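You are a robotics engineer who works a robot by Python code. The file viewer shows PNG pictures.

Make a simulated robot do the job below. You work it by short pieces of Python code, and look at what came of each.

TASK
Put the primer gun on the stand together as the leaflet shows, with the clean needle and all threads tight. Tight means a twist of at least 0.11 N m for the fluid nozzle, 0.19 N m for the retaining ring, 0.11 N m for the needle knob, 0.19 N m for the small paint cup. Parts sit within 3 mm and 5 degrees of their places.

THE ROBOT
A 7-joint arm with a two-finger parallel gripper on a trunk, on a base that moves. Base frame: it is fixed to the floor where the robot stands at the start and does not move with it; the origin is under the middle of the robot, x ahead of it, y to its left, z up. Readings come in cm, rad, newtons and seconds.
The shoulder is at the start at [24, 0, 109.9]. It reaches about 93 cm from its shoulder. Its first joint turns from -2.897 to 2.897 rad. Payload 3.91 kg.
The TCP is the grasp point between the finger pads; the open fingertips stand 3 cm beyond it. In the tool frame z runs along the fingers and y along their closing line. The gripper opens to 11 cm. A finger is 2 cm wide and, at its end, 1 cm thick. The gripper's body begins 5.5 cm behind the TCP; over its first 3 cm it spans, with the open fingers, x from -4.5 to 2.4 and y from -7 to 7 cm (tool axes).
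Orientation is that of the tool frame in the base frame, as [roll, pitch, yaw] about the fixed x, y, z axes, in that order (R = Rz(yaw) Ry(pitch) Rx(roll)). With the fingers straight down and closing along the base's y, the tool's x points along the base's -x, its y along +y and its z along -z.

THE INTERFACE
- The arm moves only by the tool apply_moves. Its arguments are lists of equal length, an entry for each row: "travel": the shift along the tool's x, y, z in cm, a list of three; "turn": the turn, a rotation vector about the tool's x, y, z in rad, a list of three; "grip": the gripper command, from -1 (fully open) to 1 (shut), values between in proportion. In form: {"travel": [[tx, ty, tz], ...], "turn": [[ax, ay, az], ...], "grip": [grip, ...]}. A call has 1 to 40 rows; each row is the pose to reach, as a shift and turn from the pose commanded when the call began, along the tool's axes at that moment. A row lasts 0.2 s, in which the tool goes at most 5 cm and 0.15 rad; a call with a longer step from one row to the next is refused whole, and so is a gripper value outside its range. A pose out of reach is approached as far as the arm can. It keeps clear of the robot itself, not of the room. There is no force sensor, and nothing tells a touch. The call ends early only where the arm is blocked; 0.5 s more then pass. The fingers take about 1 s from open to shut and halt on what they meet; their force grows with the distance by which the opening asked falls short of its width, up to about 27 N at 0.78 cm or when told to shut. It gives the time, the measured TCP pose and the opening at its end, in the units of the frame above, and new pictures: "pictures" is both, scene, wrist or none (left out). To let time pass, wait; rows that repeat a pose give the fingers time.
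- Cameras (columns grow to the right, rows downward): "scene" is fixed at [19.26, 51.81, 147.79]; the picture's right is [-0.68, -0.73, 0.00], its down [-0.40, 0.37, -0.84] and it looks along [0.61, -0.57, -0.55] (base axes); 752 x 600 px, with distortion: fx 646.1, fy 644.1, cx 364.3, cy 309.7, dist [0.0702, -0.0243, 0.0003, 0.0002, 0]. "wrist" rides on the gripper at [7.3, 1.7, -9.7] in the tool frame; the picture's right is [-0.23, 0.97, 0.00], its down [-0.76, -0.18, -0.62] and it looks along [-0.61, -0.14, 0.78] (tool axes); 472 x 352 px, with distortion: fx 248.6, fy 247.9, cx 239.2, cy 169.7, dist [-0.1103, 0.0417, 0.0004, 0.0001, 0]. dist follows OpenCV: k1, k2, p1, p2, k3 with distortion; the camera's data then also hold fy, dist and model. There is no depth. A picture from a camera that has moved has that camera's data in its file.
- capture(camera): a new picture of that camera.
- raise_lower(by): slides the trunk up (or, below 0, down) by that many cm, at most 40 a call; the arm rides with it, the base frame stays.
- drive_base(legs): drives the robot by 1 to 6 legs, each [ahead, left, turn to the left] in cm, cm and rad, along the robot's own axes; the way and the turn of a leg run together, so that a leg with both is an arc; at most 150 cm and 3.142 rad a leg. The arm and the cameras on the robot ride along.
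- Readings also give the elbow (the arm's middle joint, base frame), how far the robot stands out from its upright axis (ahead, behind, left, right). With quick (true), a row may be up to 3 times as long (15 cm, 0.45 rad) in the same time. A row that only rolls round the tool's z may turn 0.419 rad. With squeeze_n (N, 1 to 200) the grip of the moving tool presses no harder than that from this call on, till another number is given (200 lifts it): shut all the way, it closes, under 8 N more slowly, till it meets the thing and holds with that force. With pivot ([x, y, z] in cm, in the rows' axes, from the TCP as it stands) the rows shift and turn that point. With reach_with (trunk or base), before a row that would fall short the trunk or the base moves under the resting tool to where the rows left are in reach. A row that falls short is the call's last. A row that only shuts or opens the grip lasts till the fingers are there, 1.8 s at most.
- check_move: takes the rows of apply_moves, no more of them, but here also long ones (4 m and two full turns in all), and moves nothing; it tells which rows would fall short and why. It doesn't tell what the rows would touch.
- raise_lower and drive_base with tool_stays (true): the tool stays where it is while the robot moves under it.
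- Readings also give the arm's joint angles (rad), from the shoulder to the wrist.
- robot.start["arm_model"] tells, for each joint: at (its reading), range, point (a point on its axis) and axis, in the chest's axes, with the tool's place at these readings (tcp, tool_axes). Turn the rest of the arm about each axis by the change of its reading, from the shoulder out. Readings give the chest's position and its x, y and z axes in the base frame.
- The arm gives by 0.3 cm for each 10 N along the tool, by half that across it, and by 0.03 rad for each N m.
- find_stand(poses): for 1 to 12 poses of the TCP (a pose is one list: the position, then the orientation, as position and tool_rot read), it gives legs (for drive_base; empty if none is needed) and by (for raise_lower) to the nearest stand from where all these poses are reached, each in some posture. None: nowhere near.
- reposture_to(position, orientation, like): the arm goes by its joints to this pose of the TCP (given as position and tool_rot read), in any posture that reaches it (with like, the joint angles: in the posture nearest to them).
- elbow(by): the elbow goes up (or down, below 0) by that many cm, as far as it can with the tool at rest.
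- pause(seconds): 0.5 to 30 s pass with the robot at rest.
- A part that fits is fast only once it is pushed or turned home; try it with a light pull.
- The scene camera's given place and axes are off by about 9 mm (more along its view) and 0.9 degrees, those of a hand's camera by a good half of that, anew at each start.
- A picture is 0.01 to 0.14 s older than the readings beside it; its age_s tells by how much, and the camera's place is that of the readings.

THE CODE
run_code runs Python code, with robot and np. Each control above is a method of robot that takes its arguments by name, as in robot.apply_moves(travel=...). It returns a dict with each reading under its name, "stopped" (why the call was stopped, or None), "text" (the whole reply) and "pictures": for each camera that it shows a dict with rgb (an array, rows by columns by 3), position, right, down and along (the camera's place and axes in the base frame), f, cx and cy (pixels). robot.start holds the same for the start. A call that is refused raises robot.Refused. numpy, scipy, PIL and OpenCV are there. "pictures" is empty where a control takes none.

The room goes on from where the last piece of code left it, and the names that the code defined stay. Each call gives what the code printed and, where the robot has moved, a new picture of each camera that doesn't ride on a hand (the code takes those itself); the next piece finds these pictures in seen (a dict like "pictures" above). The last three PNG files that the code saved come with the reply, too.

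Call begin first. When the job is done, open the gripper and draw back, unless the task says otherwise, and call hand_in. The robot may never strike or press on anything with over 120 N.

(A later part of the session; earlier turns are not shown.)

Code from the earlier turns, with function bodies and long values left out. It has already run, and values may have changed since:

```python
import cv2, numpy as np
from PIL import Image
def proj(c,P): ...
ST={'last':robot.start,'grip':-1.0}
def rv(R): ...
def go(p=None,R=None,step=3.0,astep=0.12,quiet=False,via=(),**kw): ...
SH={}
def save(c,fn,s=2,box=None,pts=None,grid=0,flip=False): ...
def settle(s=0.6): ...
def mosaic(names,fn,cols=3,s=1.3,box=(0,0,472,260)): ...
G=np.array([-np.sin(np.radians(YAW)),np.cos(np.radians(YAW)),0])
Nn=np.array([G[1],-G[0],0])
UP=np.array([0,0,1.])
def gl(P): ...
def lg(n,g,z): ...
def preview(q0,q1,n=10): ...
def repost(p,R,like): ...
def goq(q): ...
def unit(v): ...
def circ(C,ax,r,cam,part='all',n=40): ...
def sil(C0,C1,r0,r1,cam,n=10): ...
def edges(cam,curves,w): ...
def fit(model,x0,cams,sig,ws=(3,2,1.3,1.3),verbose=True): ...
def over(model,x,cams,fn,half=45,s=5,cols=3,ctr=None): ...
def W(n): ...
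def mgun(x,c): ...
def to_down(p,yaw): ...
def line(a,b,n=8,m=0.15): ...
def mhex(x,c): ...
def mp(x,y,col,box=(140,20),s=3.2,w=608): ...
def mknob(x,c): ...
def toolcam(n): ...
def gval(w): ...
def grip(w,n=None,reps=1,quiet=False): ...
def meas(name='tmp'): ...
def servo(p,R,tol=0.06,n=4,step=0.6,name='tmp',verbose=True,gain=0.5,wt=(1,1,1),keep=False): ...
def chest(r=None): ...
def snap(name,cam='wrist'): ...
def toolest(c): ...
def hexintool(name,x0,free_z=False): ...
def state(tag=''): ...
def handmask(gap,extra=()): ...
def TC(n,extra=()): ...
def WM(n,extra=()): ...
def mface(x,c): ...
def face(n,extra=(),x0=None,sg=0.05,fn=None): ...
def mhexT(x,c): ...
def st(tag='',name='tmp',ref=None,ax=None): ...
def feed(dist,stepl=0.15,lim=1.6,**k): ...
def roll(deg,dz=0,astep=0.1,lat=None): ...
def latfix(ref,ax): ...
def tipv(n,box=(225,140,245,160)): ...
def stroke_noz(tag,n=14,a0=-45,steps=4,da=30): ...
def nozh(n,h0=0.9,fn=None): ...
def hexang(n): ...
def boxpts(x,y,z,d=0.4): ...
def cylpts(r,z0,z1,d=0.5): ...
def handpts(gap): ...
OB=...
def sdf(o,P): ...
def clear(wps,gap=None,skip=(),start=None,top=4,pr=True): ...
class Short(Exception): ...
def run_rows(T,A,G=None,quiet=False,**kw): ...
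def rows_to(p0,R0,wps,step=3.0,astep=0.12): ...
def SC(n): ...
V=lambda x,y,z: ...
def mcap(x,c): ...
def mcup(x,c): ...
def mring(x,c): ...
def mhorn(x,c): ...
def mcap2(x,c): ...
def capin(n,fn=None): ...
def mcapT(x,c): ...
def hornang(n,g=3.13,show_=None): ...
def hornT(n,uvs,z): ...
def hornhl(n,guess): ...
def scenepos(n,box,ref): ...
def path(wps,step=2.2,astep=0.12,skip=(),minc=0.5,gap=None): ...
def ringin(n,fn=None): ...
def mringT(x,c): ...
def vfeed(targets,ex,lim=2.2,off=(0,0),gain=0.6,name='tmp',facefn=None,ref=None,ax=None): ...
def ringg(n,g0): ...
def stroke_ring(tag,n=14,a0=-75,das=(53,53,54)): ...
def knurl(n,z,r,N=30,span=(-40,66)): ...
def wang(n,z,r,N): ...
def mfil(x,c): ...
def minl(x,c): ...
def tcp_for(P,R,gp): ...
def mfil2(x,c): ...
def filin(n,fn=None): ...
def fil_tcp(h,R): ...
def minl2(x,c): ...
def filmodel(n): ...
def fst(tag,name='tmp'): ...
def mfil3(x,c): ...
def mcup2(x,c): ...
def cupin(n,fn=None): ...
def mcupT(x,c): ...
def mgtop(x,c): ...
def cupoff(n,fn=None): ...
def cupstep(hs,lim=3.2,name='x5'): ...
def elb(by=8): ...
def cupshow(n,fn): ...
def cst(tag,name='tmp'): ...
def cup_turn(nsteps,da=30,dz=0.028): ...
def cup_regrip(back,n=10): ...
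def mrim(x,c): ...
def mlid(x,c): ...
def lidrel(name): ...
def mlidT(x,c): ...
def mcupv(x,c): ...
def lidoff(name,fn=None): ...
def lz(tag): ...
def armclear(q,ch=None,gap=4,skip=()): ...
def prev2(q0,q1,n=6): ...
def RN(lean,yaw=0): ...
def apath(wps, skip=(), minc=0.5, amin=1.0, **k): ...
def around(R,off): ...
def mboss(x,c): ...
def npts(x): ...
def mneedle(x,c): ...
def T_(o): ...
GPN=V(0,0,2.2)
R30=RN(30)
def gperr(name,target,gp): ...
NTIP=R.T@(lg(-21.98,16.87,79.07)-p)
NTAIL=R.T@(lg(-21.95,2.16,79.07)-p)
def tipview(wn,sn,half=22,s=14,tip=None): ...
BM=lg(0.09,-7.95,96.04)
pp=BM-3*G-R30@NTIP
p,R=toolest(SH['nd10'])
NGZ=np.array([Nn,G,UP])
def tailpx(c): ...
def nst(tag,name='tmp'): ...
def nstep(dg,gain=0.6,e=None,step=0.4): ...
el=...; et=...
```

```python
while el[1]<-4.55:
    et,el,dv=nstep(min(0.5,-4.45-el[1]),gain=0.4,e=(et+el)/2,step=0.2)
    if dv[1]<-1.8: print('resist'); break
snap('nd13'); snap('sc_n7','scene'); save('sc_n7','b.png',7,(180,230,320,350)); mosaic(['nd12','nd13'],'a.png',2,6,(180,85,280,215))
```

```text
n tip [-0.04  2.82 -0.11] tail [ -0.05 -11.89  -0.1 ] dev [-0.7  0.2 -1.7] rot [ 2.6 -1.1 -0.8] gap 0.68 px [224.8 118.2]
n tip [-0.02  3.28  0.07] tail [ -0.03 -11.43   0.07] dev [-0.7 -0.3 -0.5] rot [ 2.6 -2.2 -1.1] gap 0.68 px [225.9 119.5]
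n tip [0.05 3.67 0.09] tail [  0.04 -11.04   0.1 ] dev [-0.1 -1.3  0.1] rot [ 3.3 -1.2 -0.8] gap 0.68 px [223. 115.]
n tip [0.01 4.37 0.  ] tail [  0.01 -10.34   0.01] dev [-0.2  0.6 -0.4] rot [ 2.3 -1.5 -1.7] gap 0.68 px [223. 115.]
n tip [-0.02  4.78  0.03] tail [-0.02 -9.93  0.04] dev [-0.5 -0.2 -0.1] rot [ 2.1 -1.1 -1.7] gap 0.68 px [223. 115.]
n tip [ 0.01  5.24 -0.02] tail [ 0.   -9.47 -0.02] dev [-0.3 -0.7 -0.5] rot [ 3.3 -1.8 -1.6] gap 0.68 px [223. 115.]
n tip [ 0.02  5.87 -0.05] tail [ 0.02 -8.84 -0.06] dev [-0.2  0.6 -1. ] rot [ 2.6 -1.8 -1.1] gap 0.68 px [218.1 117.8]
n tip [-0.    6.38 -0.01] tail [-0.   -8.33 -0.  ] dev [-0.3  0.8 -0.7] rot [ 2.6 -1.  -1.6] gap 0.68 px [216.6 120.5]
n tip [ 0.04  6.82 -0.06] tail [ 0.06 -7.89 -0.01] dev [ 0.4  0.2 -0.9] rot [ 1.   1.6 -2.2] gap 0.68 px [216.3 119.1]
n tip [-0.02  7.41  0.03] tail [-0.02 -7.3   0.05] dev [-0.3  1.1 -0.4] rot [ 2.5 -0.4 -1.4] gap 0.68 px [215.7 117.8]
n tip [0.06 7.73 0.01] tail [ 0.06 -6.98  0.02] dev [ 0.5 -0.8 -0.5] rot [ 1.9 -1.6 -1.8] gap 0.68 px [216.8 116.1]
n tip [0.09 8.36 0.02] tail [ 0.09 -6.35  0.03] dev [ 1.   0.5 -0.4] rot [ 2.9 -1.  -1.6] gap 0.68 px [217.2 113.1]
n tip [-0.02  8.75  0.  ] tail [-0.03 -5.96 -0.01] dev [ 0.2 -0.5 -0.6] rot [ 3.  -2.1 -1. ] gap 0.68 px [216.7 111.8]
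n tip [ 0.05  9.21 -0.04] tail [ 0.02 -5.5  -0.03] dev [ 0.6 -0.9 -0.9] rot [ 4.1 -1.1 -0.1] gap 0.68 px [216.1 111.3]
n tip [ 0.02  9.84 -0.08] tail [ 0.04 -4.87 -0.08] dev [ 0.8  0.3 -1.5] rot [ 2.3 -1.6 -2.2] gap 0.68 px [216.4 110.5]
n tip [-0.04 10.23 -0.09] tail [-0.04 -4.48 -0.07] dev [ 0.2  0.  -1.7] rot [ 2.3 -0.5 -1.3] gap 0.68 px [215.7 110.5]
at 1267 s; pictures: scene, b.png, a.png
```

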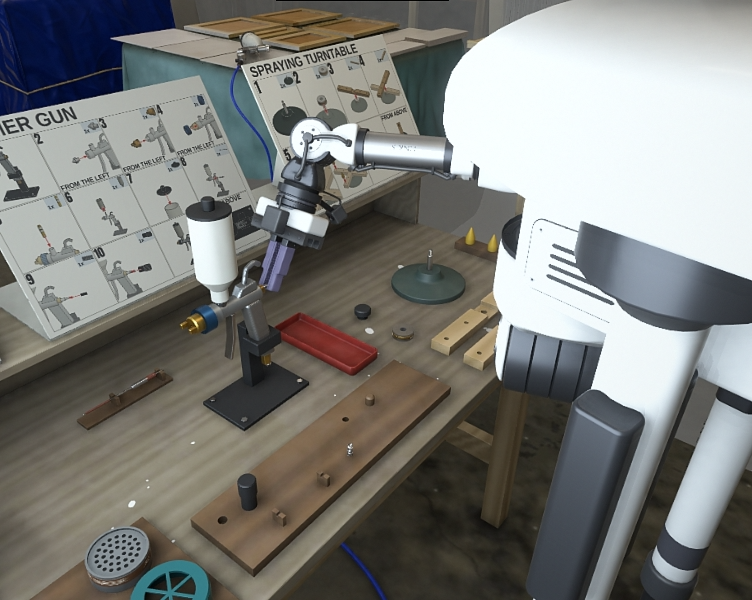

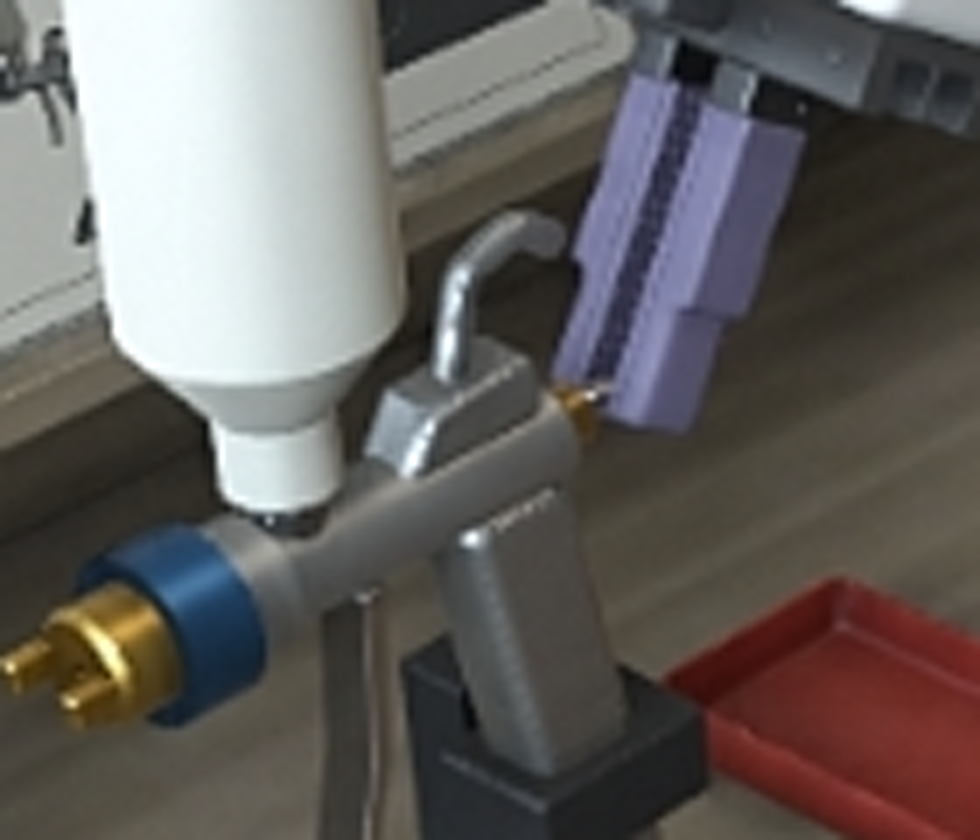

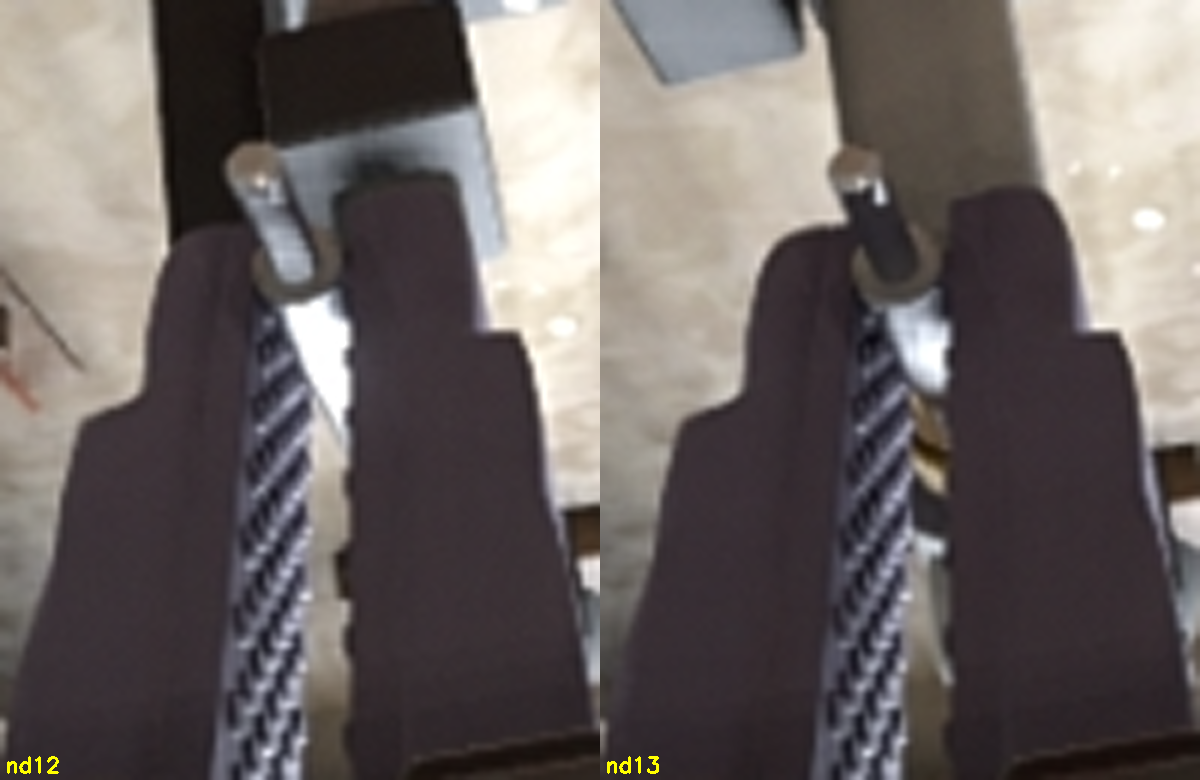

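```python
et,el,dv=nstep(0.1,gain=0.5,e=(et+el)/2,step=0.2)
grip(2.6,quiet=True); snap('nd14'); 
go(ST['cp']-G*3.0,step=0.5,quiet=True); settle(0.6); snap('nd15'); snap('sc_n8','scene')
P_=np.array([BM+G*k for k in (el[1],el[1]+1.54,0)])
Image.fromarray(np.hstack([save(n,None,7,(185,85,285,195),pts=proj(W(n),P_)) for n in ['nd14','nd15']])).save('a.png'); save('sc_n8','b.png',9,(220,240,320,320),pts=proj(SC('sc_n8'),P_))
```

```text
n tip [ 0.08 10.33 -0.09] tail [ 0.08 -4.38 -0.04] dev [ 1.2  0.1 -1.8] rot [ 3.2  1.9 -1.8] gap 0.68 px [215.8 109.9]
at 1272 s; pictures: scene, a.png, b.png
```

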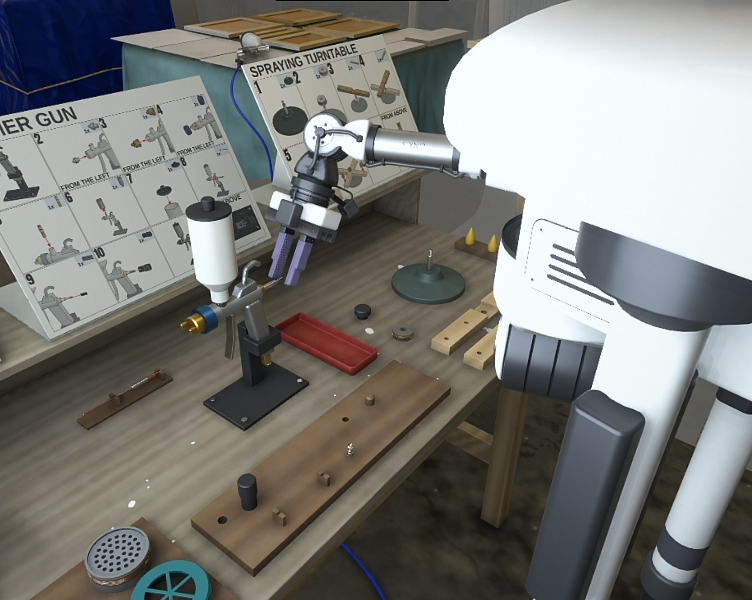

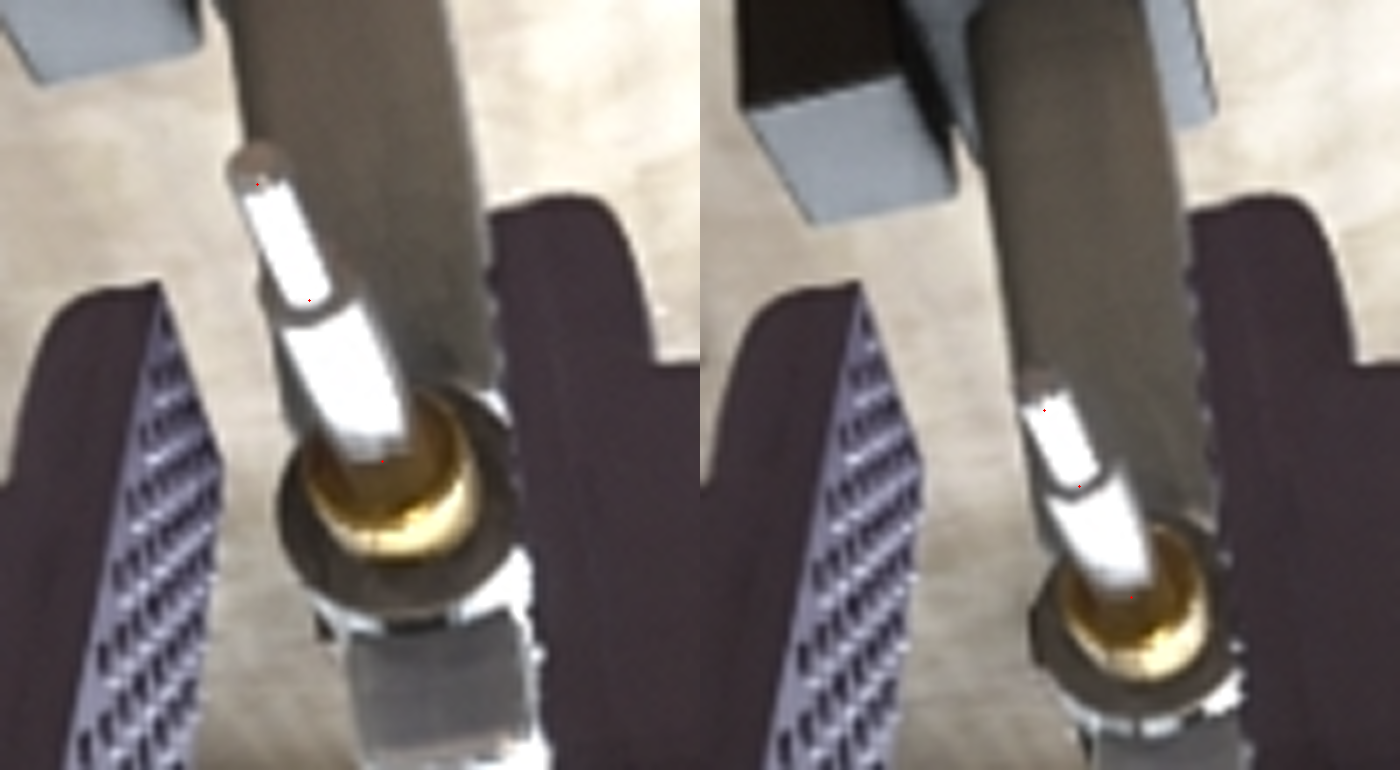

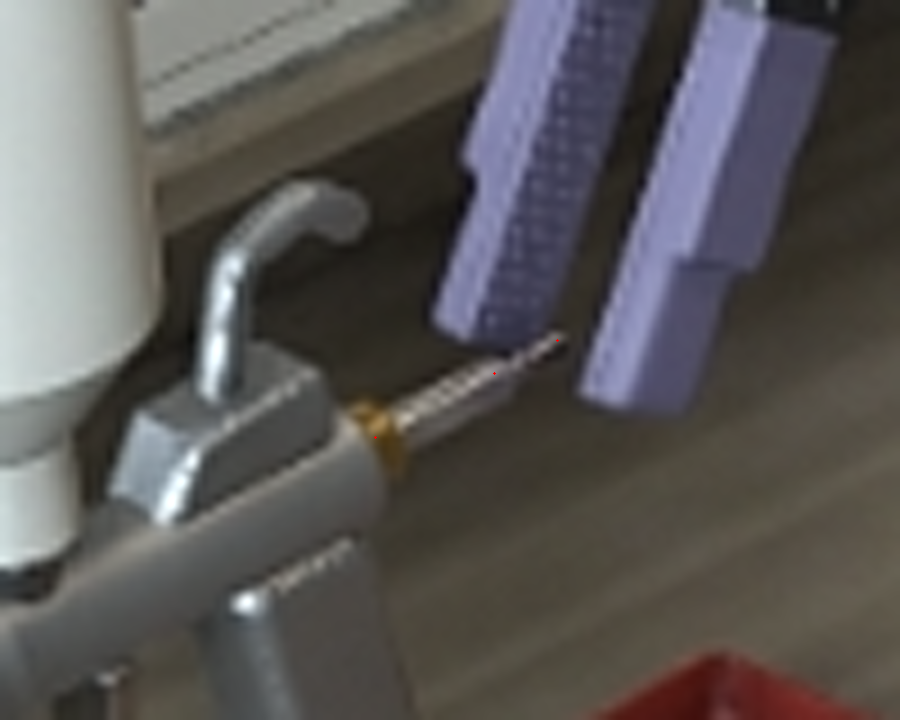

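```python
go(ST['cp']-G*0.3+UP*0.05,quiet=True); settle(0.6)
c=snap('tmp'); p,R=toolest(c); e=NGZ@(p+R@GPN-BM); print('gp',e.round(2))
go(ST['cp']-0.6*(e[0]*Nn+(e[2]+0.05)*UP),quiet=True); settle(0.5)
grip(1.2,quiet=True); grip(0,n=22,quiet=True); snap('nd16')
p,R=toolest(SH['nd16']); e=NGZ@(p+R@GPN-BM); print('gp',e.round(2),'gap',SH['nd16']['gap'])
def gst(tag,gp=None,name='tmp'):
    gp=GPN if gp is None else gp
    c=snap(name); p,R=toolest(c); e=NGZ@(p+R@gp-BM); dv=NGZ@(p-ST['cp'])*10
    print(f"{tag} gp {e.round(2)} dev {dv.round(1)} rot {(rv(ST['cR'].T@R)*1e3).round(1)} gap {c['gap']}"); return e,dv
for i in range(14):
    dg=min(0.3,-1.45-e[1])
    if dg<0.05: break
    go(ST['cp']+G*dg-0.3*(e[0]*Nn+e[2]*UP),step=0.15,quiet=True); settle(0.5); e,dv=gst('push')
    if dv[1]<-1.6: print('resist'); break
snap('nd17'); mosaic(['nd16','nd17'],'a.png',2,7,(185,85,285,195)); snap('sc_n9','scene'); save('sc_n9','b.png',9,(220,240,320,320))
```

```text
gp [-0.06 -4.94  0.01]
gp [ 0.02 -4.86  0.07] gap 0.32
push gp [ 0.06 -4.64  0.03] dev [ 0.7 -0.2 -1.4] rot [ 1.4  1.2 -2.6] gap 0.32
push gp [-0.03 -4.28  0.06] dev [-0.   0.3 -1.1] rot [ 2.8  1.2 -1. ] gap 0.32
push gp [-0.01 -3.92  0.11] dev [ 0.1  0.9 -0.4] rot [ 3.8 -0.2 -0.5] gap 0.32
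push gp [ 0.   -3.62  0.05] dev [ 0.2  0.9 -0.7] rot [ 1.9 -1.4 -0.9] gap 0.32
push gp [-0.04 -3.32 -0.01] dev [-0.2  1.  -1.1] rot [ 1.2  0.8 -0.3] gap 0.32
push gp [ 0.01 -3.11  0.02] dev [ 0.1 -0.  -0.8] rot [ 2.8 -1.1 -1. ] gap 0.32
push gp [ 0.03 -3.1   0.04] dev [ 0.3 -2.8 -0.5] rot [2.6 5.8 0.6] gap 0.32
resist
at 1286 s; pictures: scene, a.png, b.png
```

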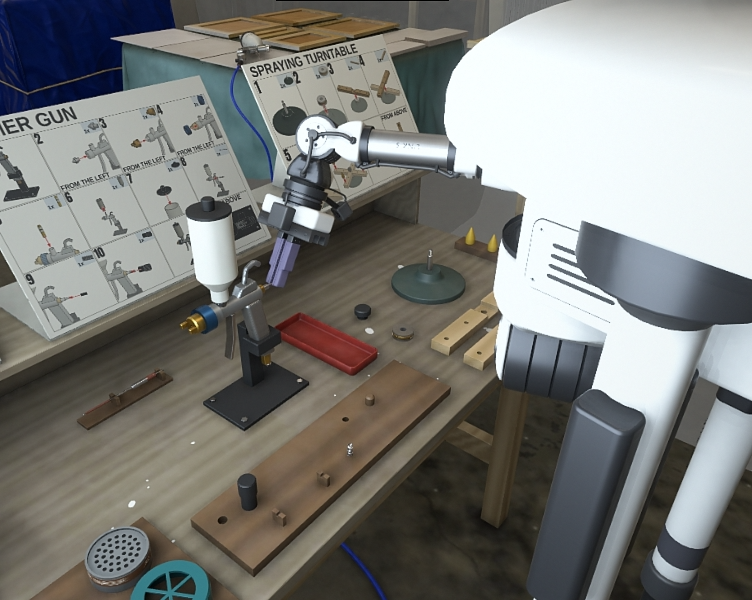

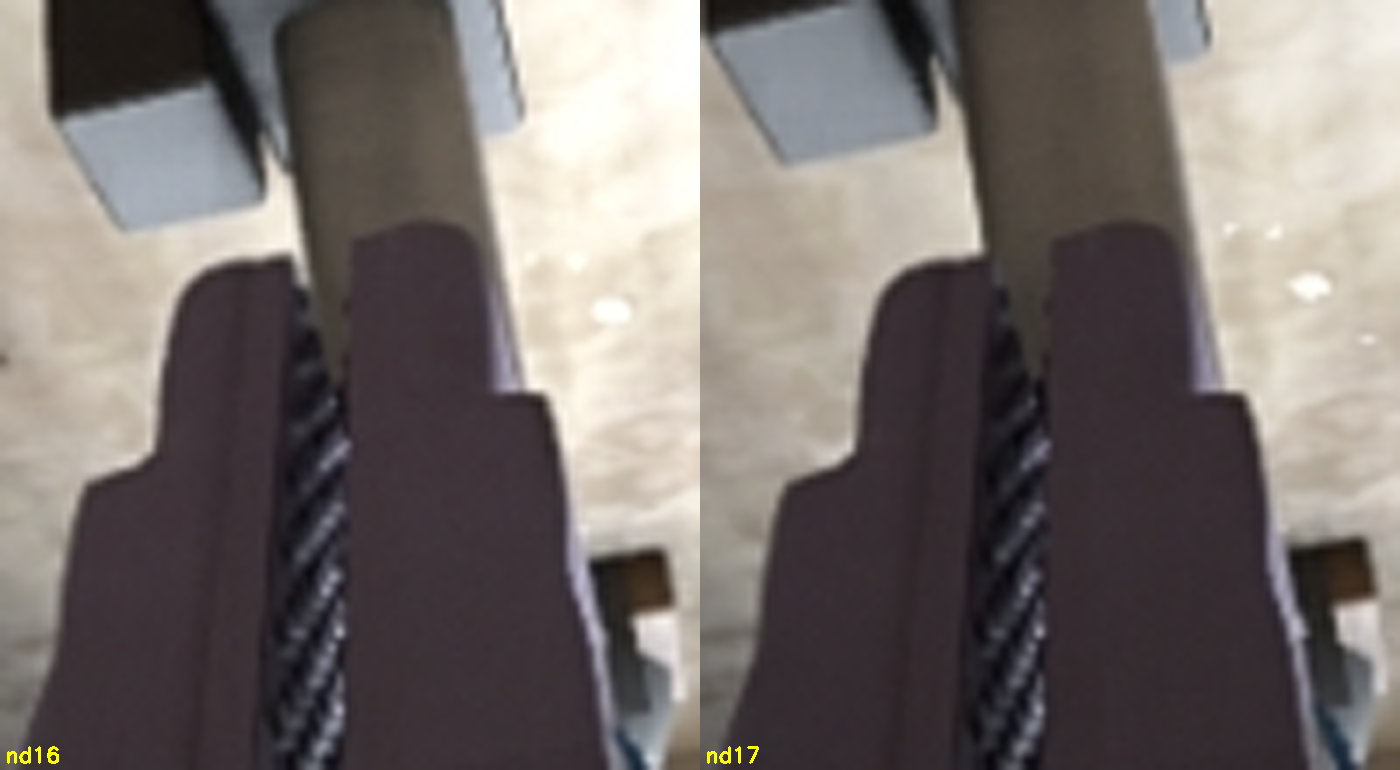

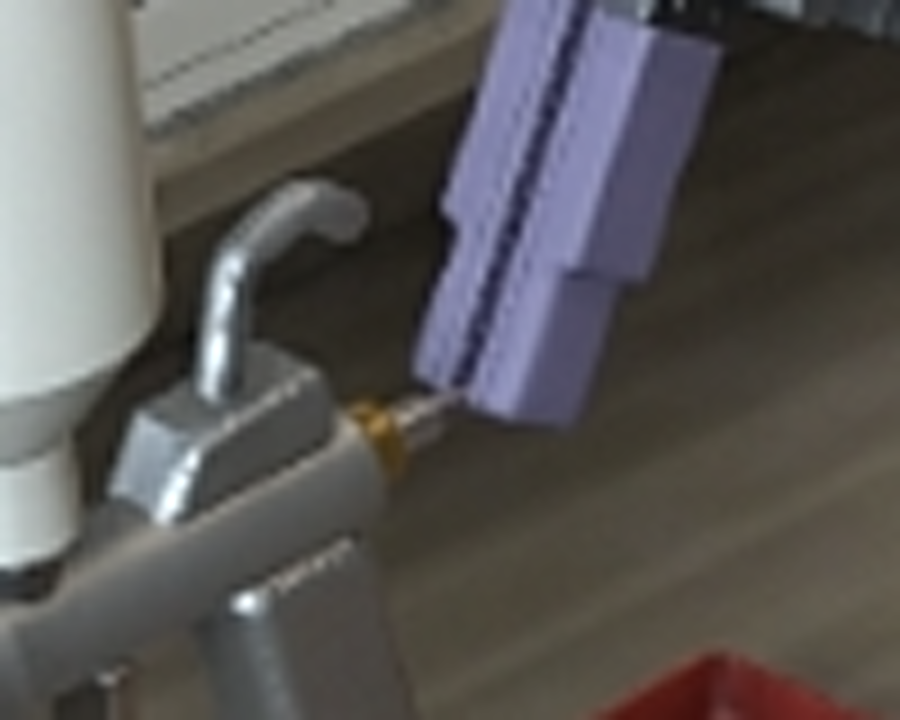

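```python
go(ST['cp']+G*0.08,quiet=True); settle(0.6); e,dv=gst('push')
e0=e.copy()
go(ST['cp']-G*0.22,step=0.1,quiet=True); settle(0.6); e,dv=gst('ease')
for i in range(7):
    go(ST['cp']-G*0.05,quiet=True); settle(0.5); e,dv=gst('pull')
    if dv[1]>1.4 or e[1]<e0[1]-0.2: break
```

```text
push gp [ 0.05 -3.13  0.08] dev [ 0.6 -3.8 -0.1] rot [0.1 8.2 0.6] gap 0.32
ease gp [ 0.05 -3.11  0.05] dev [ 0.5 -1.4 -0.4] rot [ 1.4  6.8 -0.9] gap 0.32
pull gp [ 0.08 -3.09  0.04] dev [ 0.8 -0.8 -0.5] rot [ 1.9  4.7 -2.1] gap 0.32
pull gp [ 0.07 -3.09  0.04] dev [ 0.8 -0.3 -0.5] rot [ 2.   4.  -2.2] gap 0.32
pull gp [-0.   -3.11 -0.02] dev [ 0.  -0.1 -1.2] rot [ 3.2  2.1 -1.3] gap 0.32
pull gp [ 0.02 -3.13 -0.01] dev [ 0.3  0.2 -1.1] rot [ 3.   1.1 -0.2] gap 0.32
pull gp [-0.02 -3.21  0.02] dev [-0.1 -0.  -0.8] rot [2.8 0.8 0.6] gap 0.32
pull gp [ 0.04 -3.27  0.03] dev [ 0.4 -0.2 -0.6] rot [ 2.1  1.3 -1.2] gap 0.32
pull gp [-0.02 -3.33  0.02] dev [-0.1 -0.3 -0.8] rot [ 2.9  0.6 -0.8] gap 0.32
at 1295 s; pictures: scene
```

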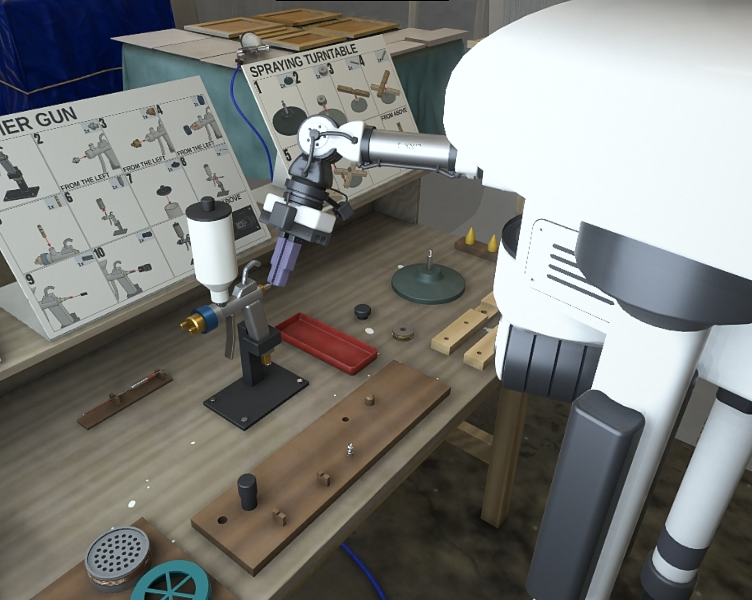

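```python
go(ST['cp']+G*0.2,step=0.1,quiet=True); settle(0.5); e,dv=gst('in')
go(ST['cp']+G*0.17,step=0.1,quiet=True); settle(0.5); e,dv=gst('in')
c0=ST['cp'].copy()
for d in [(0.12,0),(0,0.12),(-0.12,0),(0,-0.12),(0,0)]:
    go(c0+d[0]*Nn+d[1]*UP,step=0.1,quiet=True); settle(0.5); e,dv=gst(str(d))
print([k for k in SH.keys()][:60])
```

```text
in gp [-0.06 -3.16  0.02] dev [-0.5 -0.5 -0.7] rot [ 1.9  1.4 -0.7] gap 0.32
in gp [-0.02 -3.12  0.06] dev [-0.1 -1.9 -0.4] rot [ 2.2  2.6 -1. ] gap 0.32
(0.12, 0) gp [ 0.   -3.07  0.06] dev [-1.1 -1.3 -0.3] rot [ 1.7  3.3 -2. ] gap 0.32
(0, 0.12) gp [-0.03 -3.09  0.14] dev [-0.2 -1.5 -0.7] rot [ 1.1  5.5 -1.1] gap 0.32
(-0.12, 0) gp [-0.05 -3.12  0.08] dev [ 0.7 -1.8 -0.1] rot [3.9 4.9 0.6] gap 0.32
(0, -0.12) gp [ 0.11 -3.13  0.01] dev [ 1.2 -2.   0.4] rot [ 3.3  3.3 -1. ] gap 0.32
(0, 0) gp [-0.02 -3.04  0.12] dev [-0.2 -0.9  0.3] rot [ 2.6  6.9 -0.8] gap 0.32
['S0', 'W0', 'a1', 'sa1', 'a2', 'sa2', 'b1', 'sb1', 'b2', 'sb2', 'c1', 'c2', 'c3', 'c4', 'd1', 'sd1', 'd2', 'sd2', 'd3', 'sd3', 'd4', 'sd4', 'd5', 'sd5', 'd6', 'sd6', 'd7', 'sd7', 'd8', 'sd8', 'd9', 'sd9', 'e1', 'se1', 'e2', 'se2', 'e3', 'se3', 'e4', 'se4', 'u1', 'u2', 'f0', 'sf0', 'f1', 'sf1', 'f2', 'sf2', 'f3', 'sf3', 'f4', 'sf4', 'f5', 'sf5', 'g1', 'sg1', 'g2', 'sg2', 'g3', 'sg3']
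at 1303 s; pictures: scene
```

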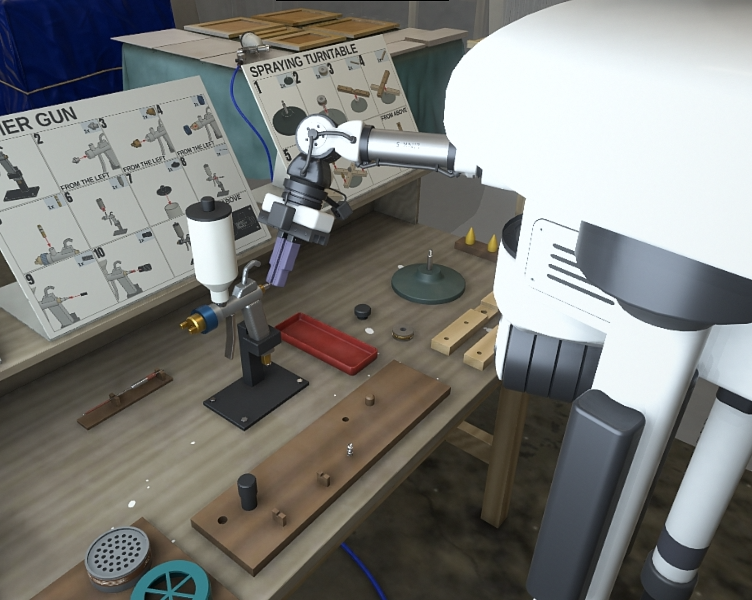

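```python
grip(2.6,quiet=True); snap('nd18'); go(ST['cp']-G*1.5+UP*1.5,step=0.5,quiet=True); settle(0.5); snap('nd19'); snap('sc_n10','scene')
names=[k for k in ['c1','c2','c3','c4','d1','d2','d3','d4','d5','d6','d7','d8','d9','e1','e2','e3','e4','u1','u2','b1'] if k in SH]
mosaic(names,'a.png',5,0.8,(0,0,472,260))
P_=np.array([BM+G*k for k in (-2.75,-1.21,0)])
Image.fromarray(np.hstack([save(n,None,7,(185,85,285,195),pts=proj(W(n),P_)) for n in ['nd18','nd19']])).save('b.png')
```

```text
at 1306 s; pictures: scene, a.png, b.png
```

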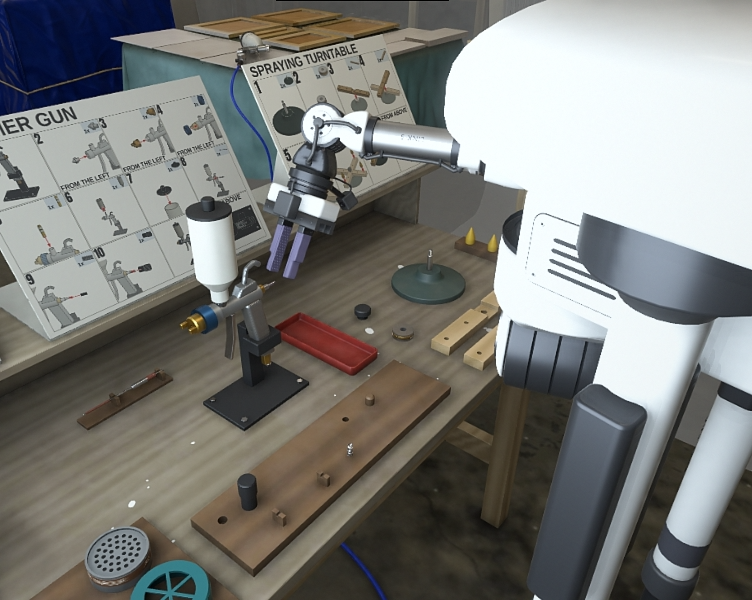

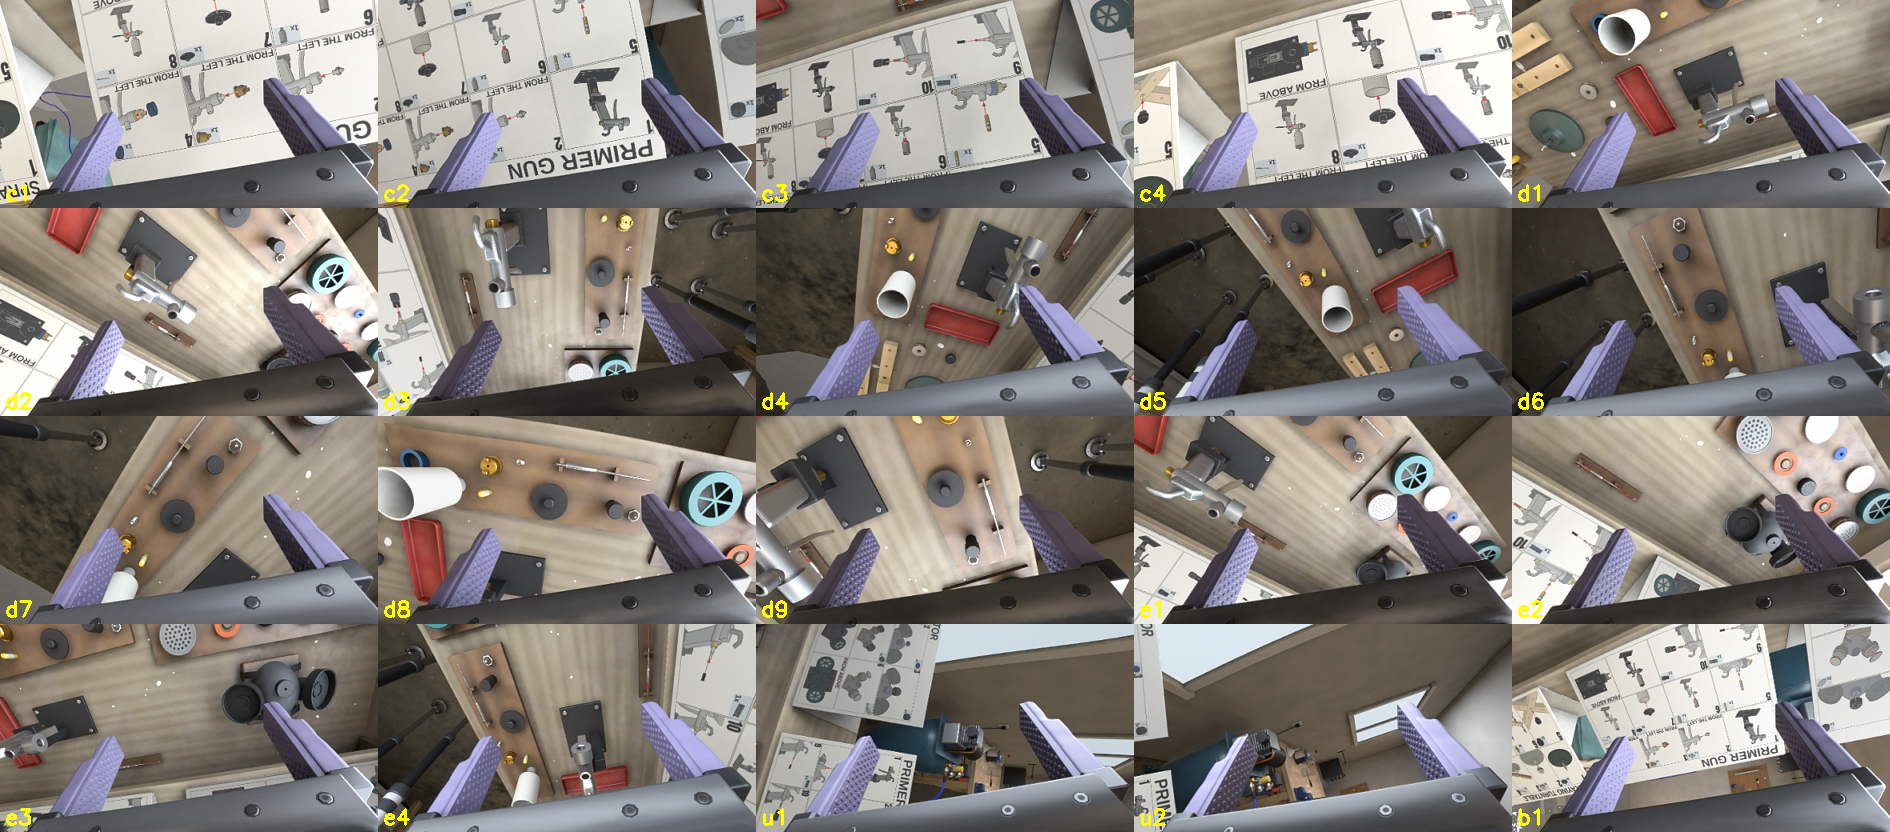

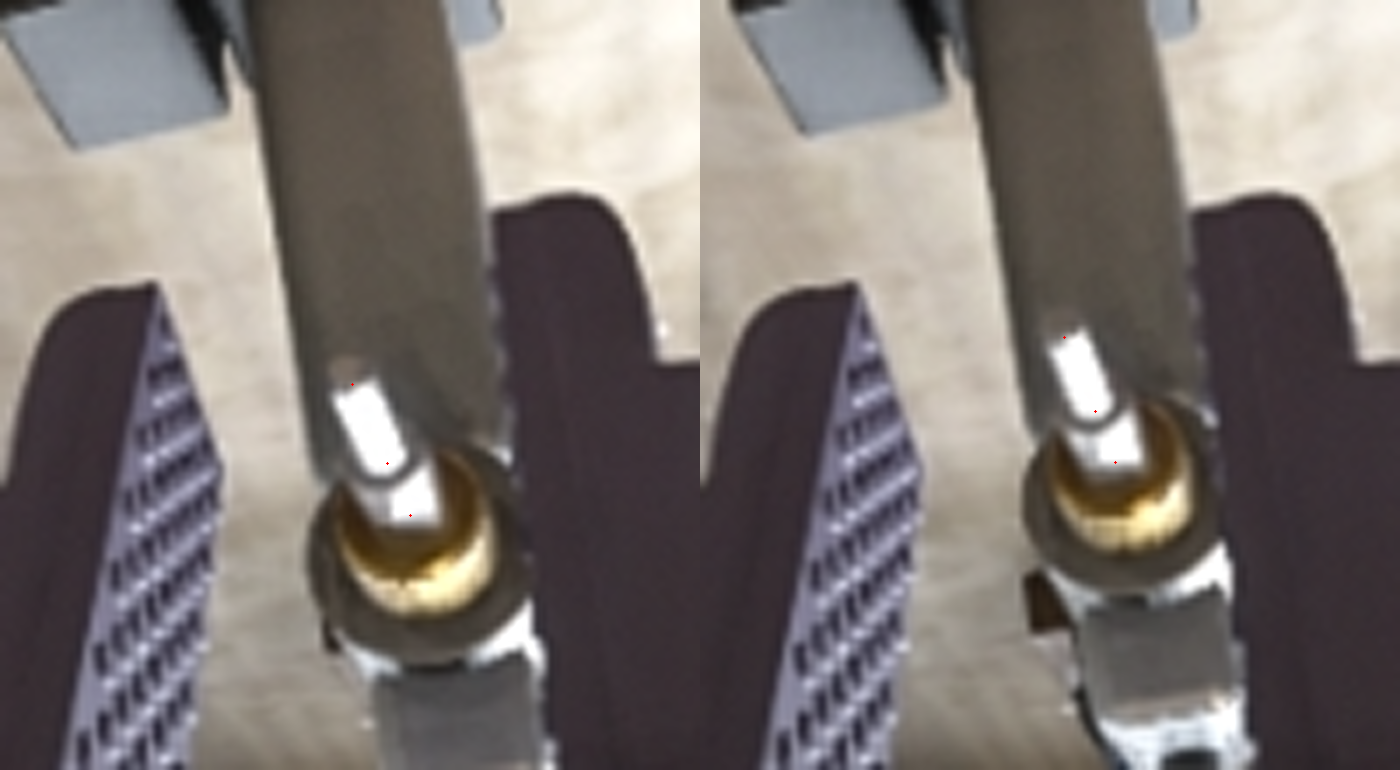

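```python
a=save('c3',None,8,(120,5,330,105),flip=True); Image.fromarray(np.ascontiguousarray(a)).save('a.png')
a=save('sc_n10',None,9,(20,250,165,335)); b=save('sc_n10',None,9,(205,250,290,335)); Image.fromarray(np.vstack([a,np.hstack([b,np.zeros((b.shape[0],a.shape[1]-b.shape[1],3),np.uint8)])])).save('b.png')
```

```text
at 1306 s; pictures: a.png, b.png
```

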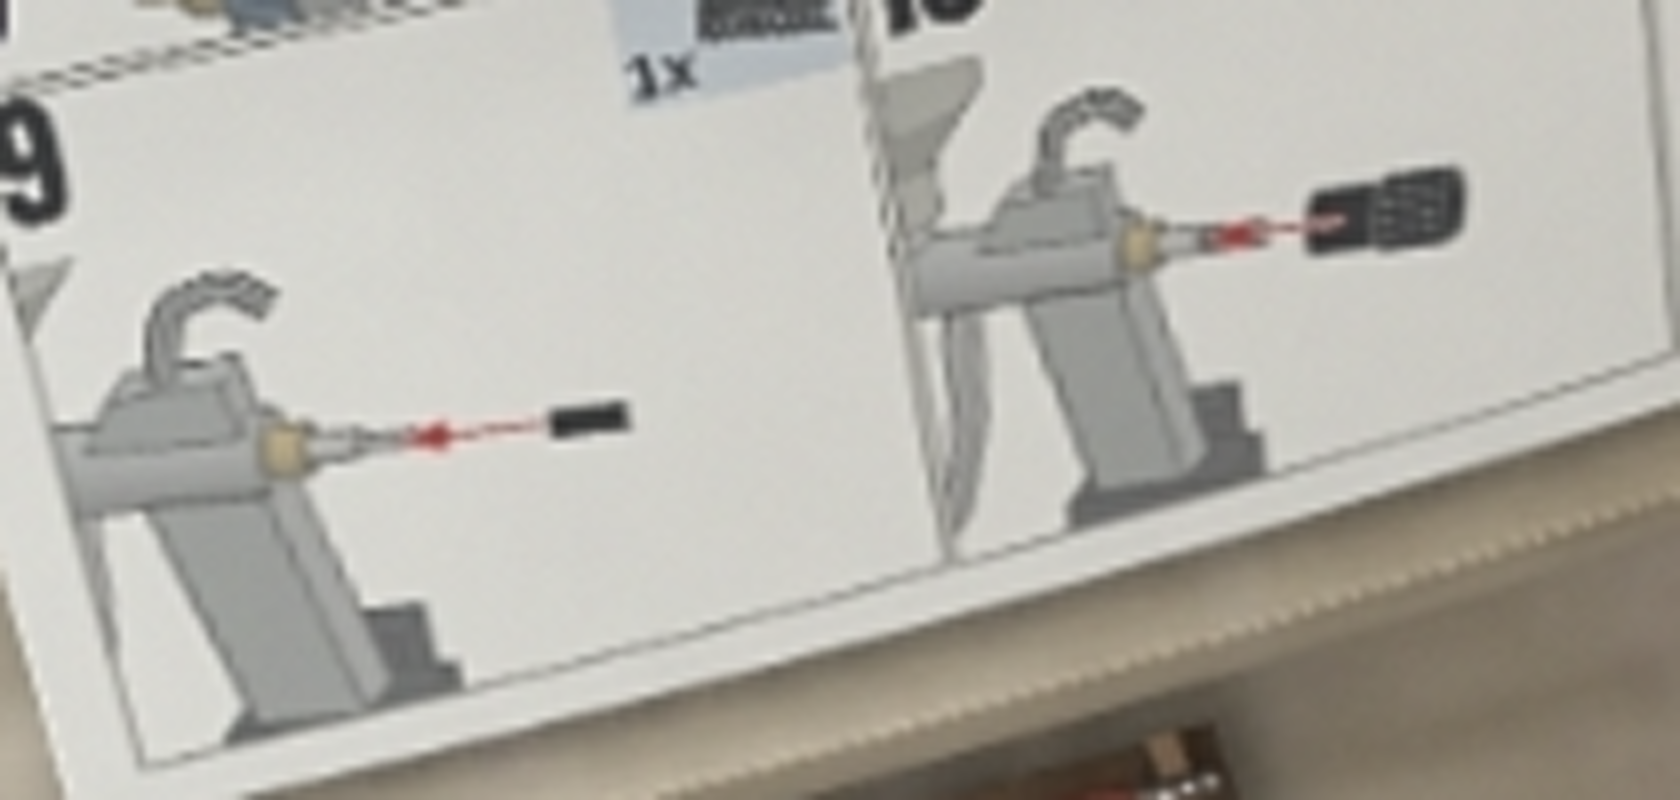

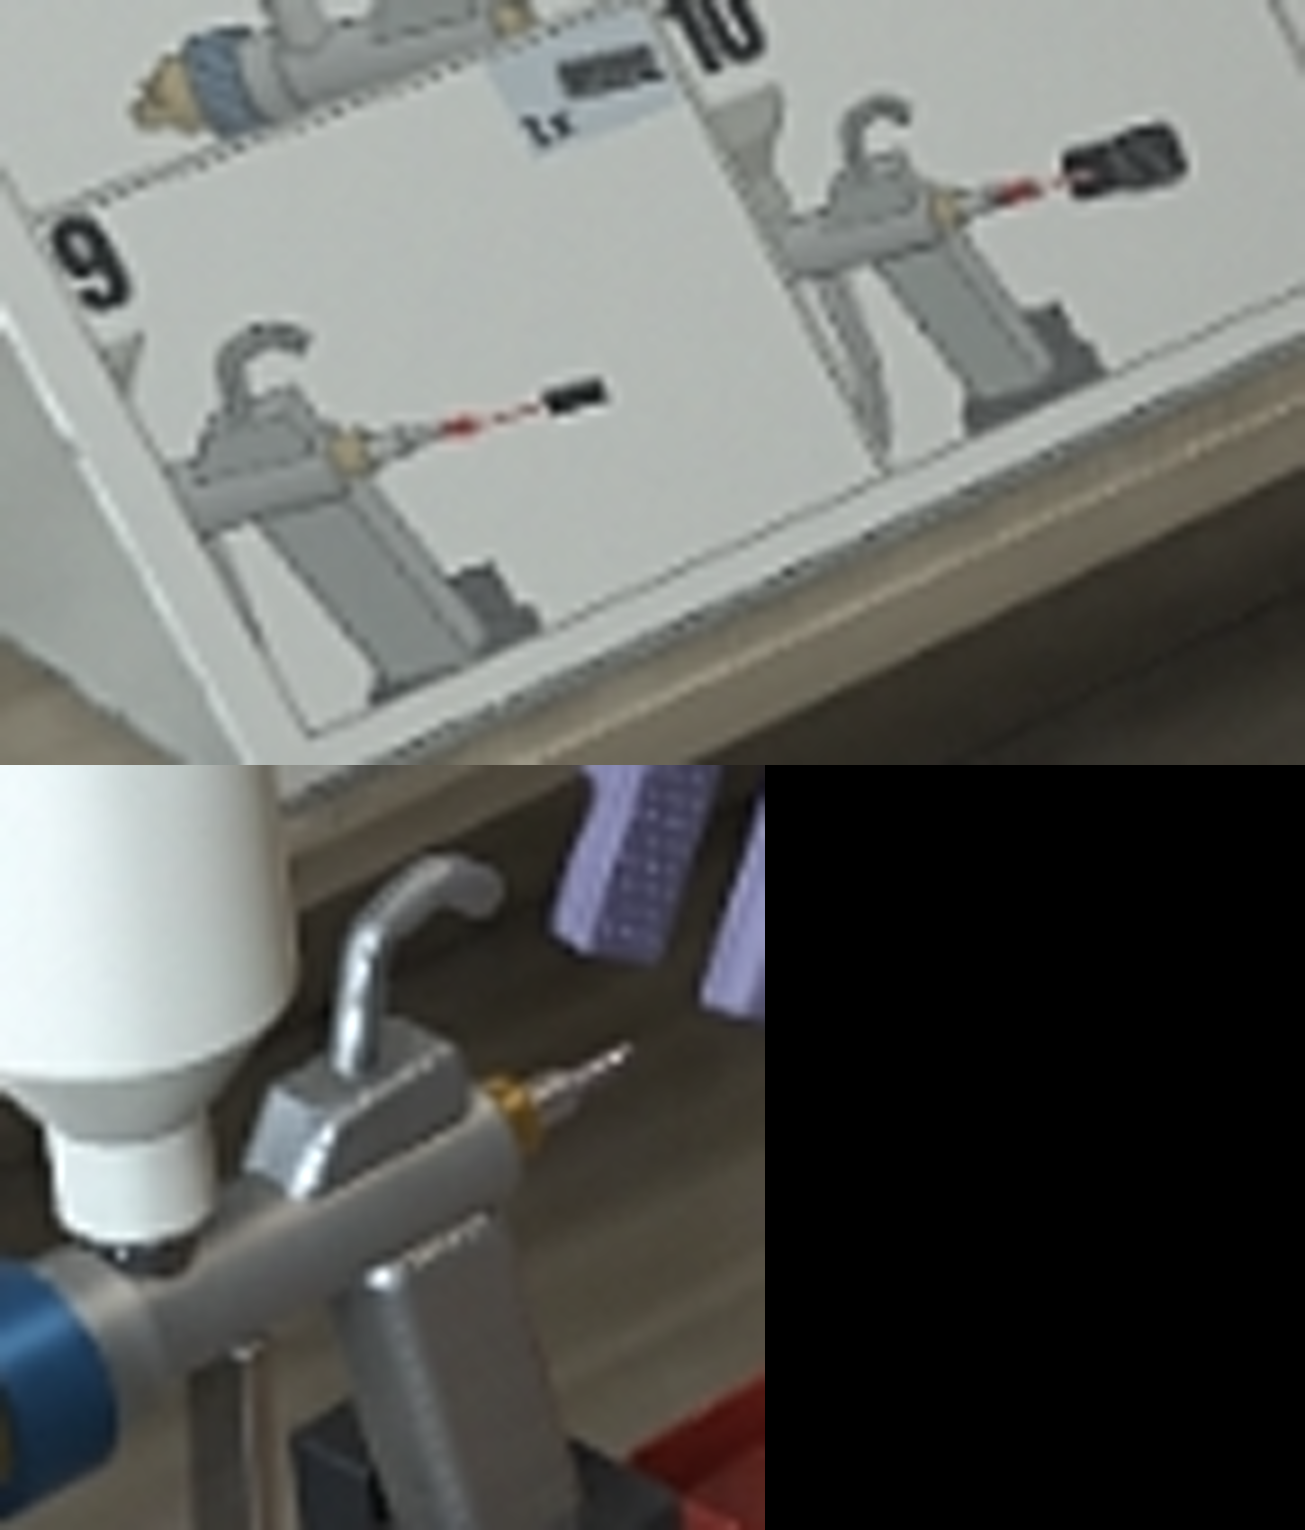

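```python
OB['tail']=('b',(-0.3,0.5),(-10.85,-7.9),(95.65,96.4))
SP=lg(-21.43,-3.5,79)
grip(3.5,quiet=True)
apath([(ST['cp']-G*3+UP*2,R30),(lg(-15,-12,98),RN(15,20)),(SP+UP*9,RN(0,45))]); 
apath([(SP+UP*5.5,RN(0,45))]); settle(0.7); snap('sp1')
R=RN(25,20); apath([(SP-R@V(0,0,5.5),R)]); settle(0.7); snap('sp2')
R=RN(5,110); apath([(SP+UP*6,RN(5,60)),(SP-R@V(0,0,5.5),R)]); settle(0.7); snap('sp3')
ims=[]
for n in ['sp1','sp2','sp3','lid2','lid3','lid5']:
    u,v=proj(W(n),SP)[0]; u=int(np.clip(u,28,440)); v=int(np.clip(v,28,320)); ims.append(save(n,None,11,(u-28,v-28,u+28,v+28),grid=10))
Image.fromarray(np.vstack([np.hstack(ims[:3]),np.hstack(ims[3:])])).save('a.png')
```

```text
arm (10.3, 'fore-cup') q end [ 1.18  1.74 -1.79  2.54 -1.66  1.31  1.99]
clearance [('fing-tail', 2.52), ('fing-boss', 4.2), ('fing-hook', 4.23), ('body-hook', 4.45)]
at [69.13, 6.46, 88.04] q [1.18, 1.742, -1.787, 2.532, -1.649, 1.306, 1.984] elbow [58.21, -26.67, 118.29]
arm (12.2, 'fore-cup') q end [ 1.15  1.69 -1.91  2.51 -1.77  1.28  2.01]
clearance [('fing-spring', 2.0), ('fing-board', 3.92), ('fing-blk1', 4.17), ('fing-table', 5.5)]
at [69.26, 6.34, 84.63] q [1.155, 1.695, -1.902, 2.506, -1.766, 1.274, 2.0] elbow [58.74, -26.75, 116.16]
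arm (11.2, 'wr-gun') q end [ 1.39  1.55 -1.88  2.31 -1.38  1.19  1.9 ]
clearance [('fing-spring', 1.82), ('fing-board', 3.26), ('fing-blk1', 4.51), ('fing-table', 4.84)]
at [70.17, 4.33, 83.99] q [1.391, 1.513, -1.895, 2.3, -1.419, 1.201, 1.902] elbow [50.96, -29.75, 110.76]
arm (10.0, 'fore-cup') q end [ 1.07  1.7  -1.94  2.44 -1.7   1.29  0.86]
clearance [('fing-spring', 1.91), ('fing-board', 3.37), ('fing-blk1', 3.76), ('fing-table', 4.95)]
at [69.67, 6.53, 84.45] q [1.07, 1.703, -1.943, 2.438, -1.703, 1.29, 0.857] elbow [61.33, -24.95, 117.43]
at 1320 s; pictures: scene, a.png
```

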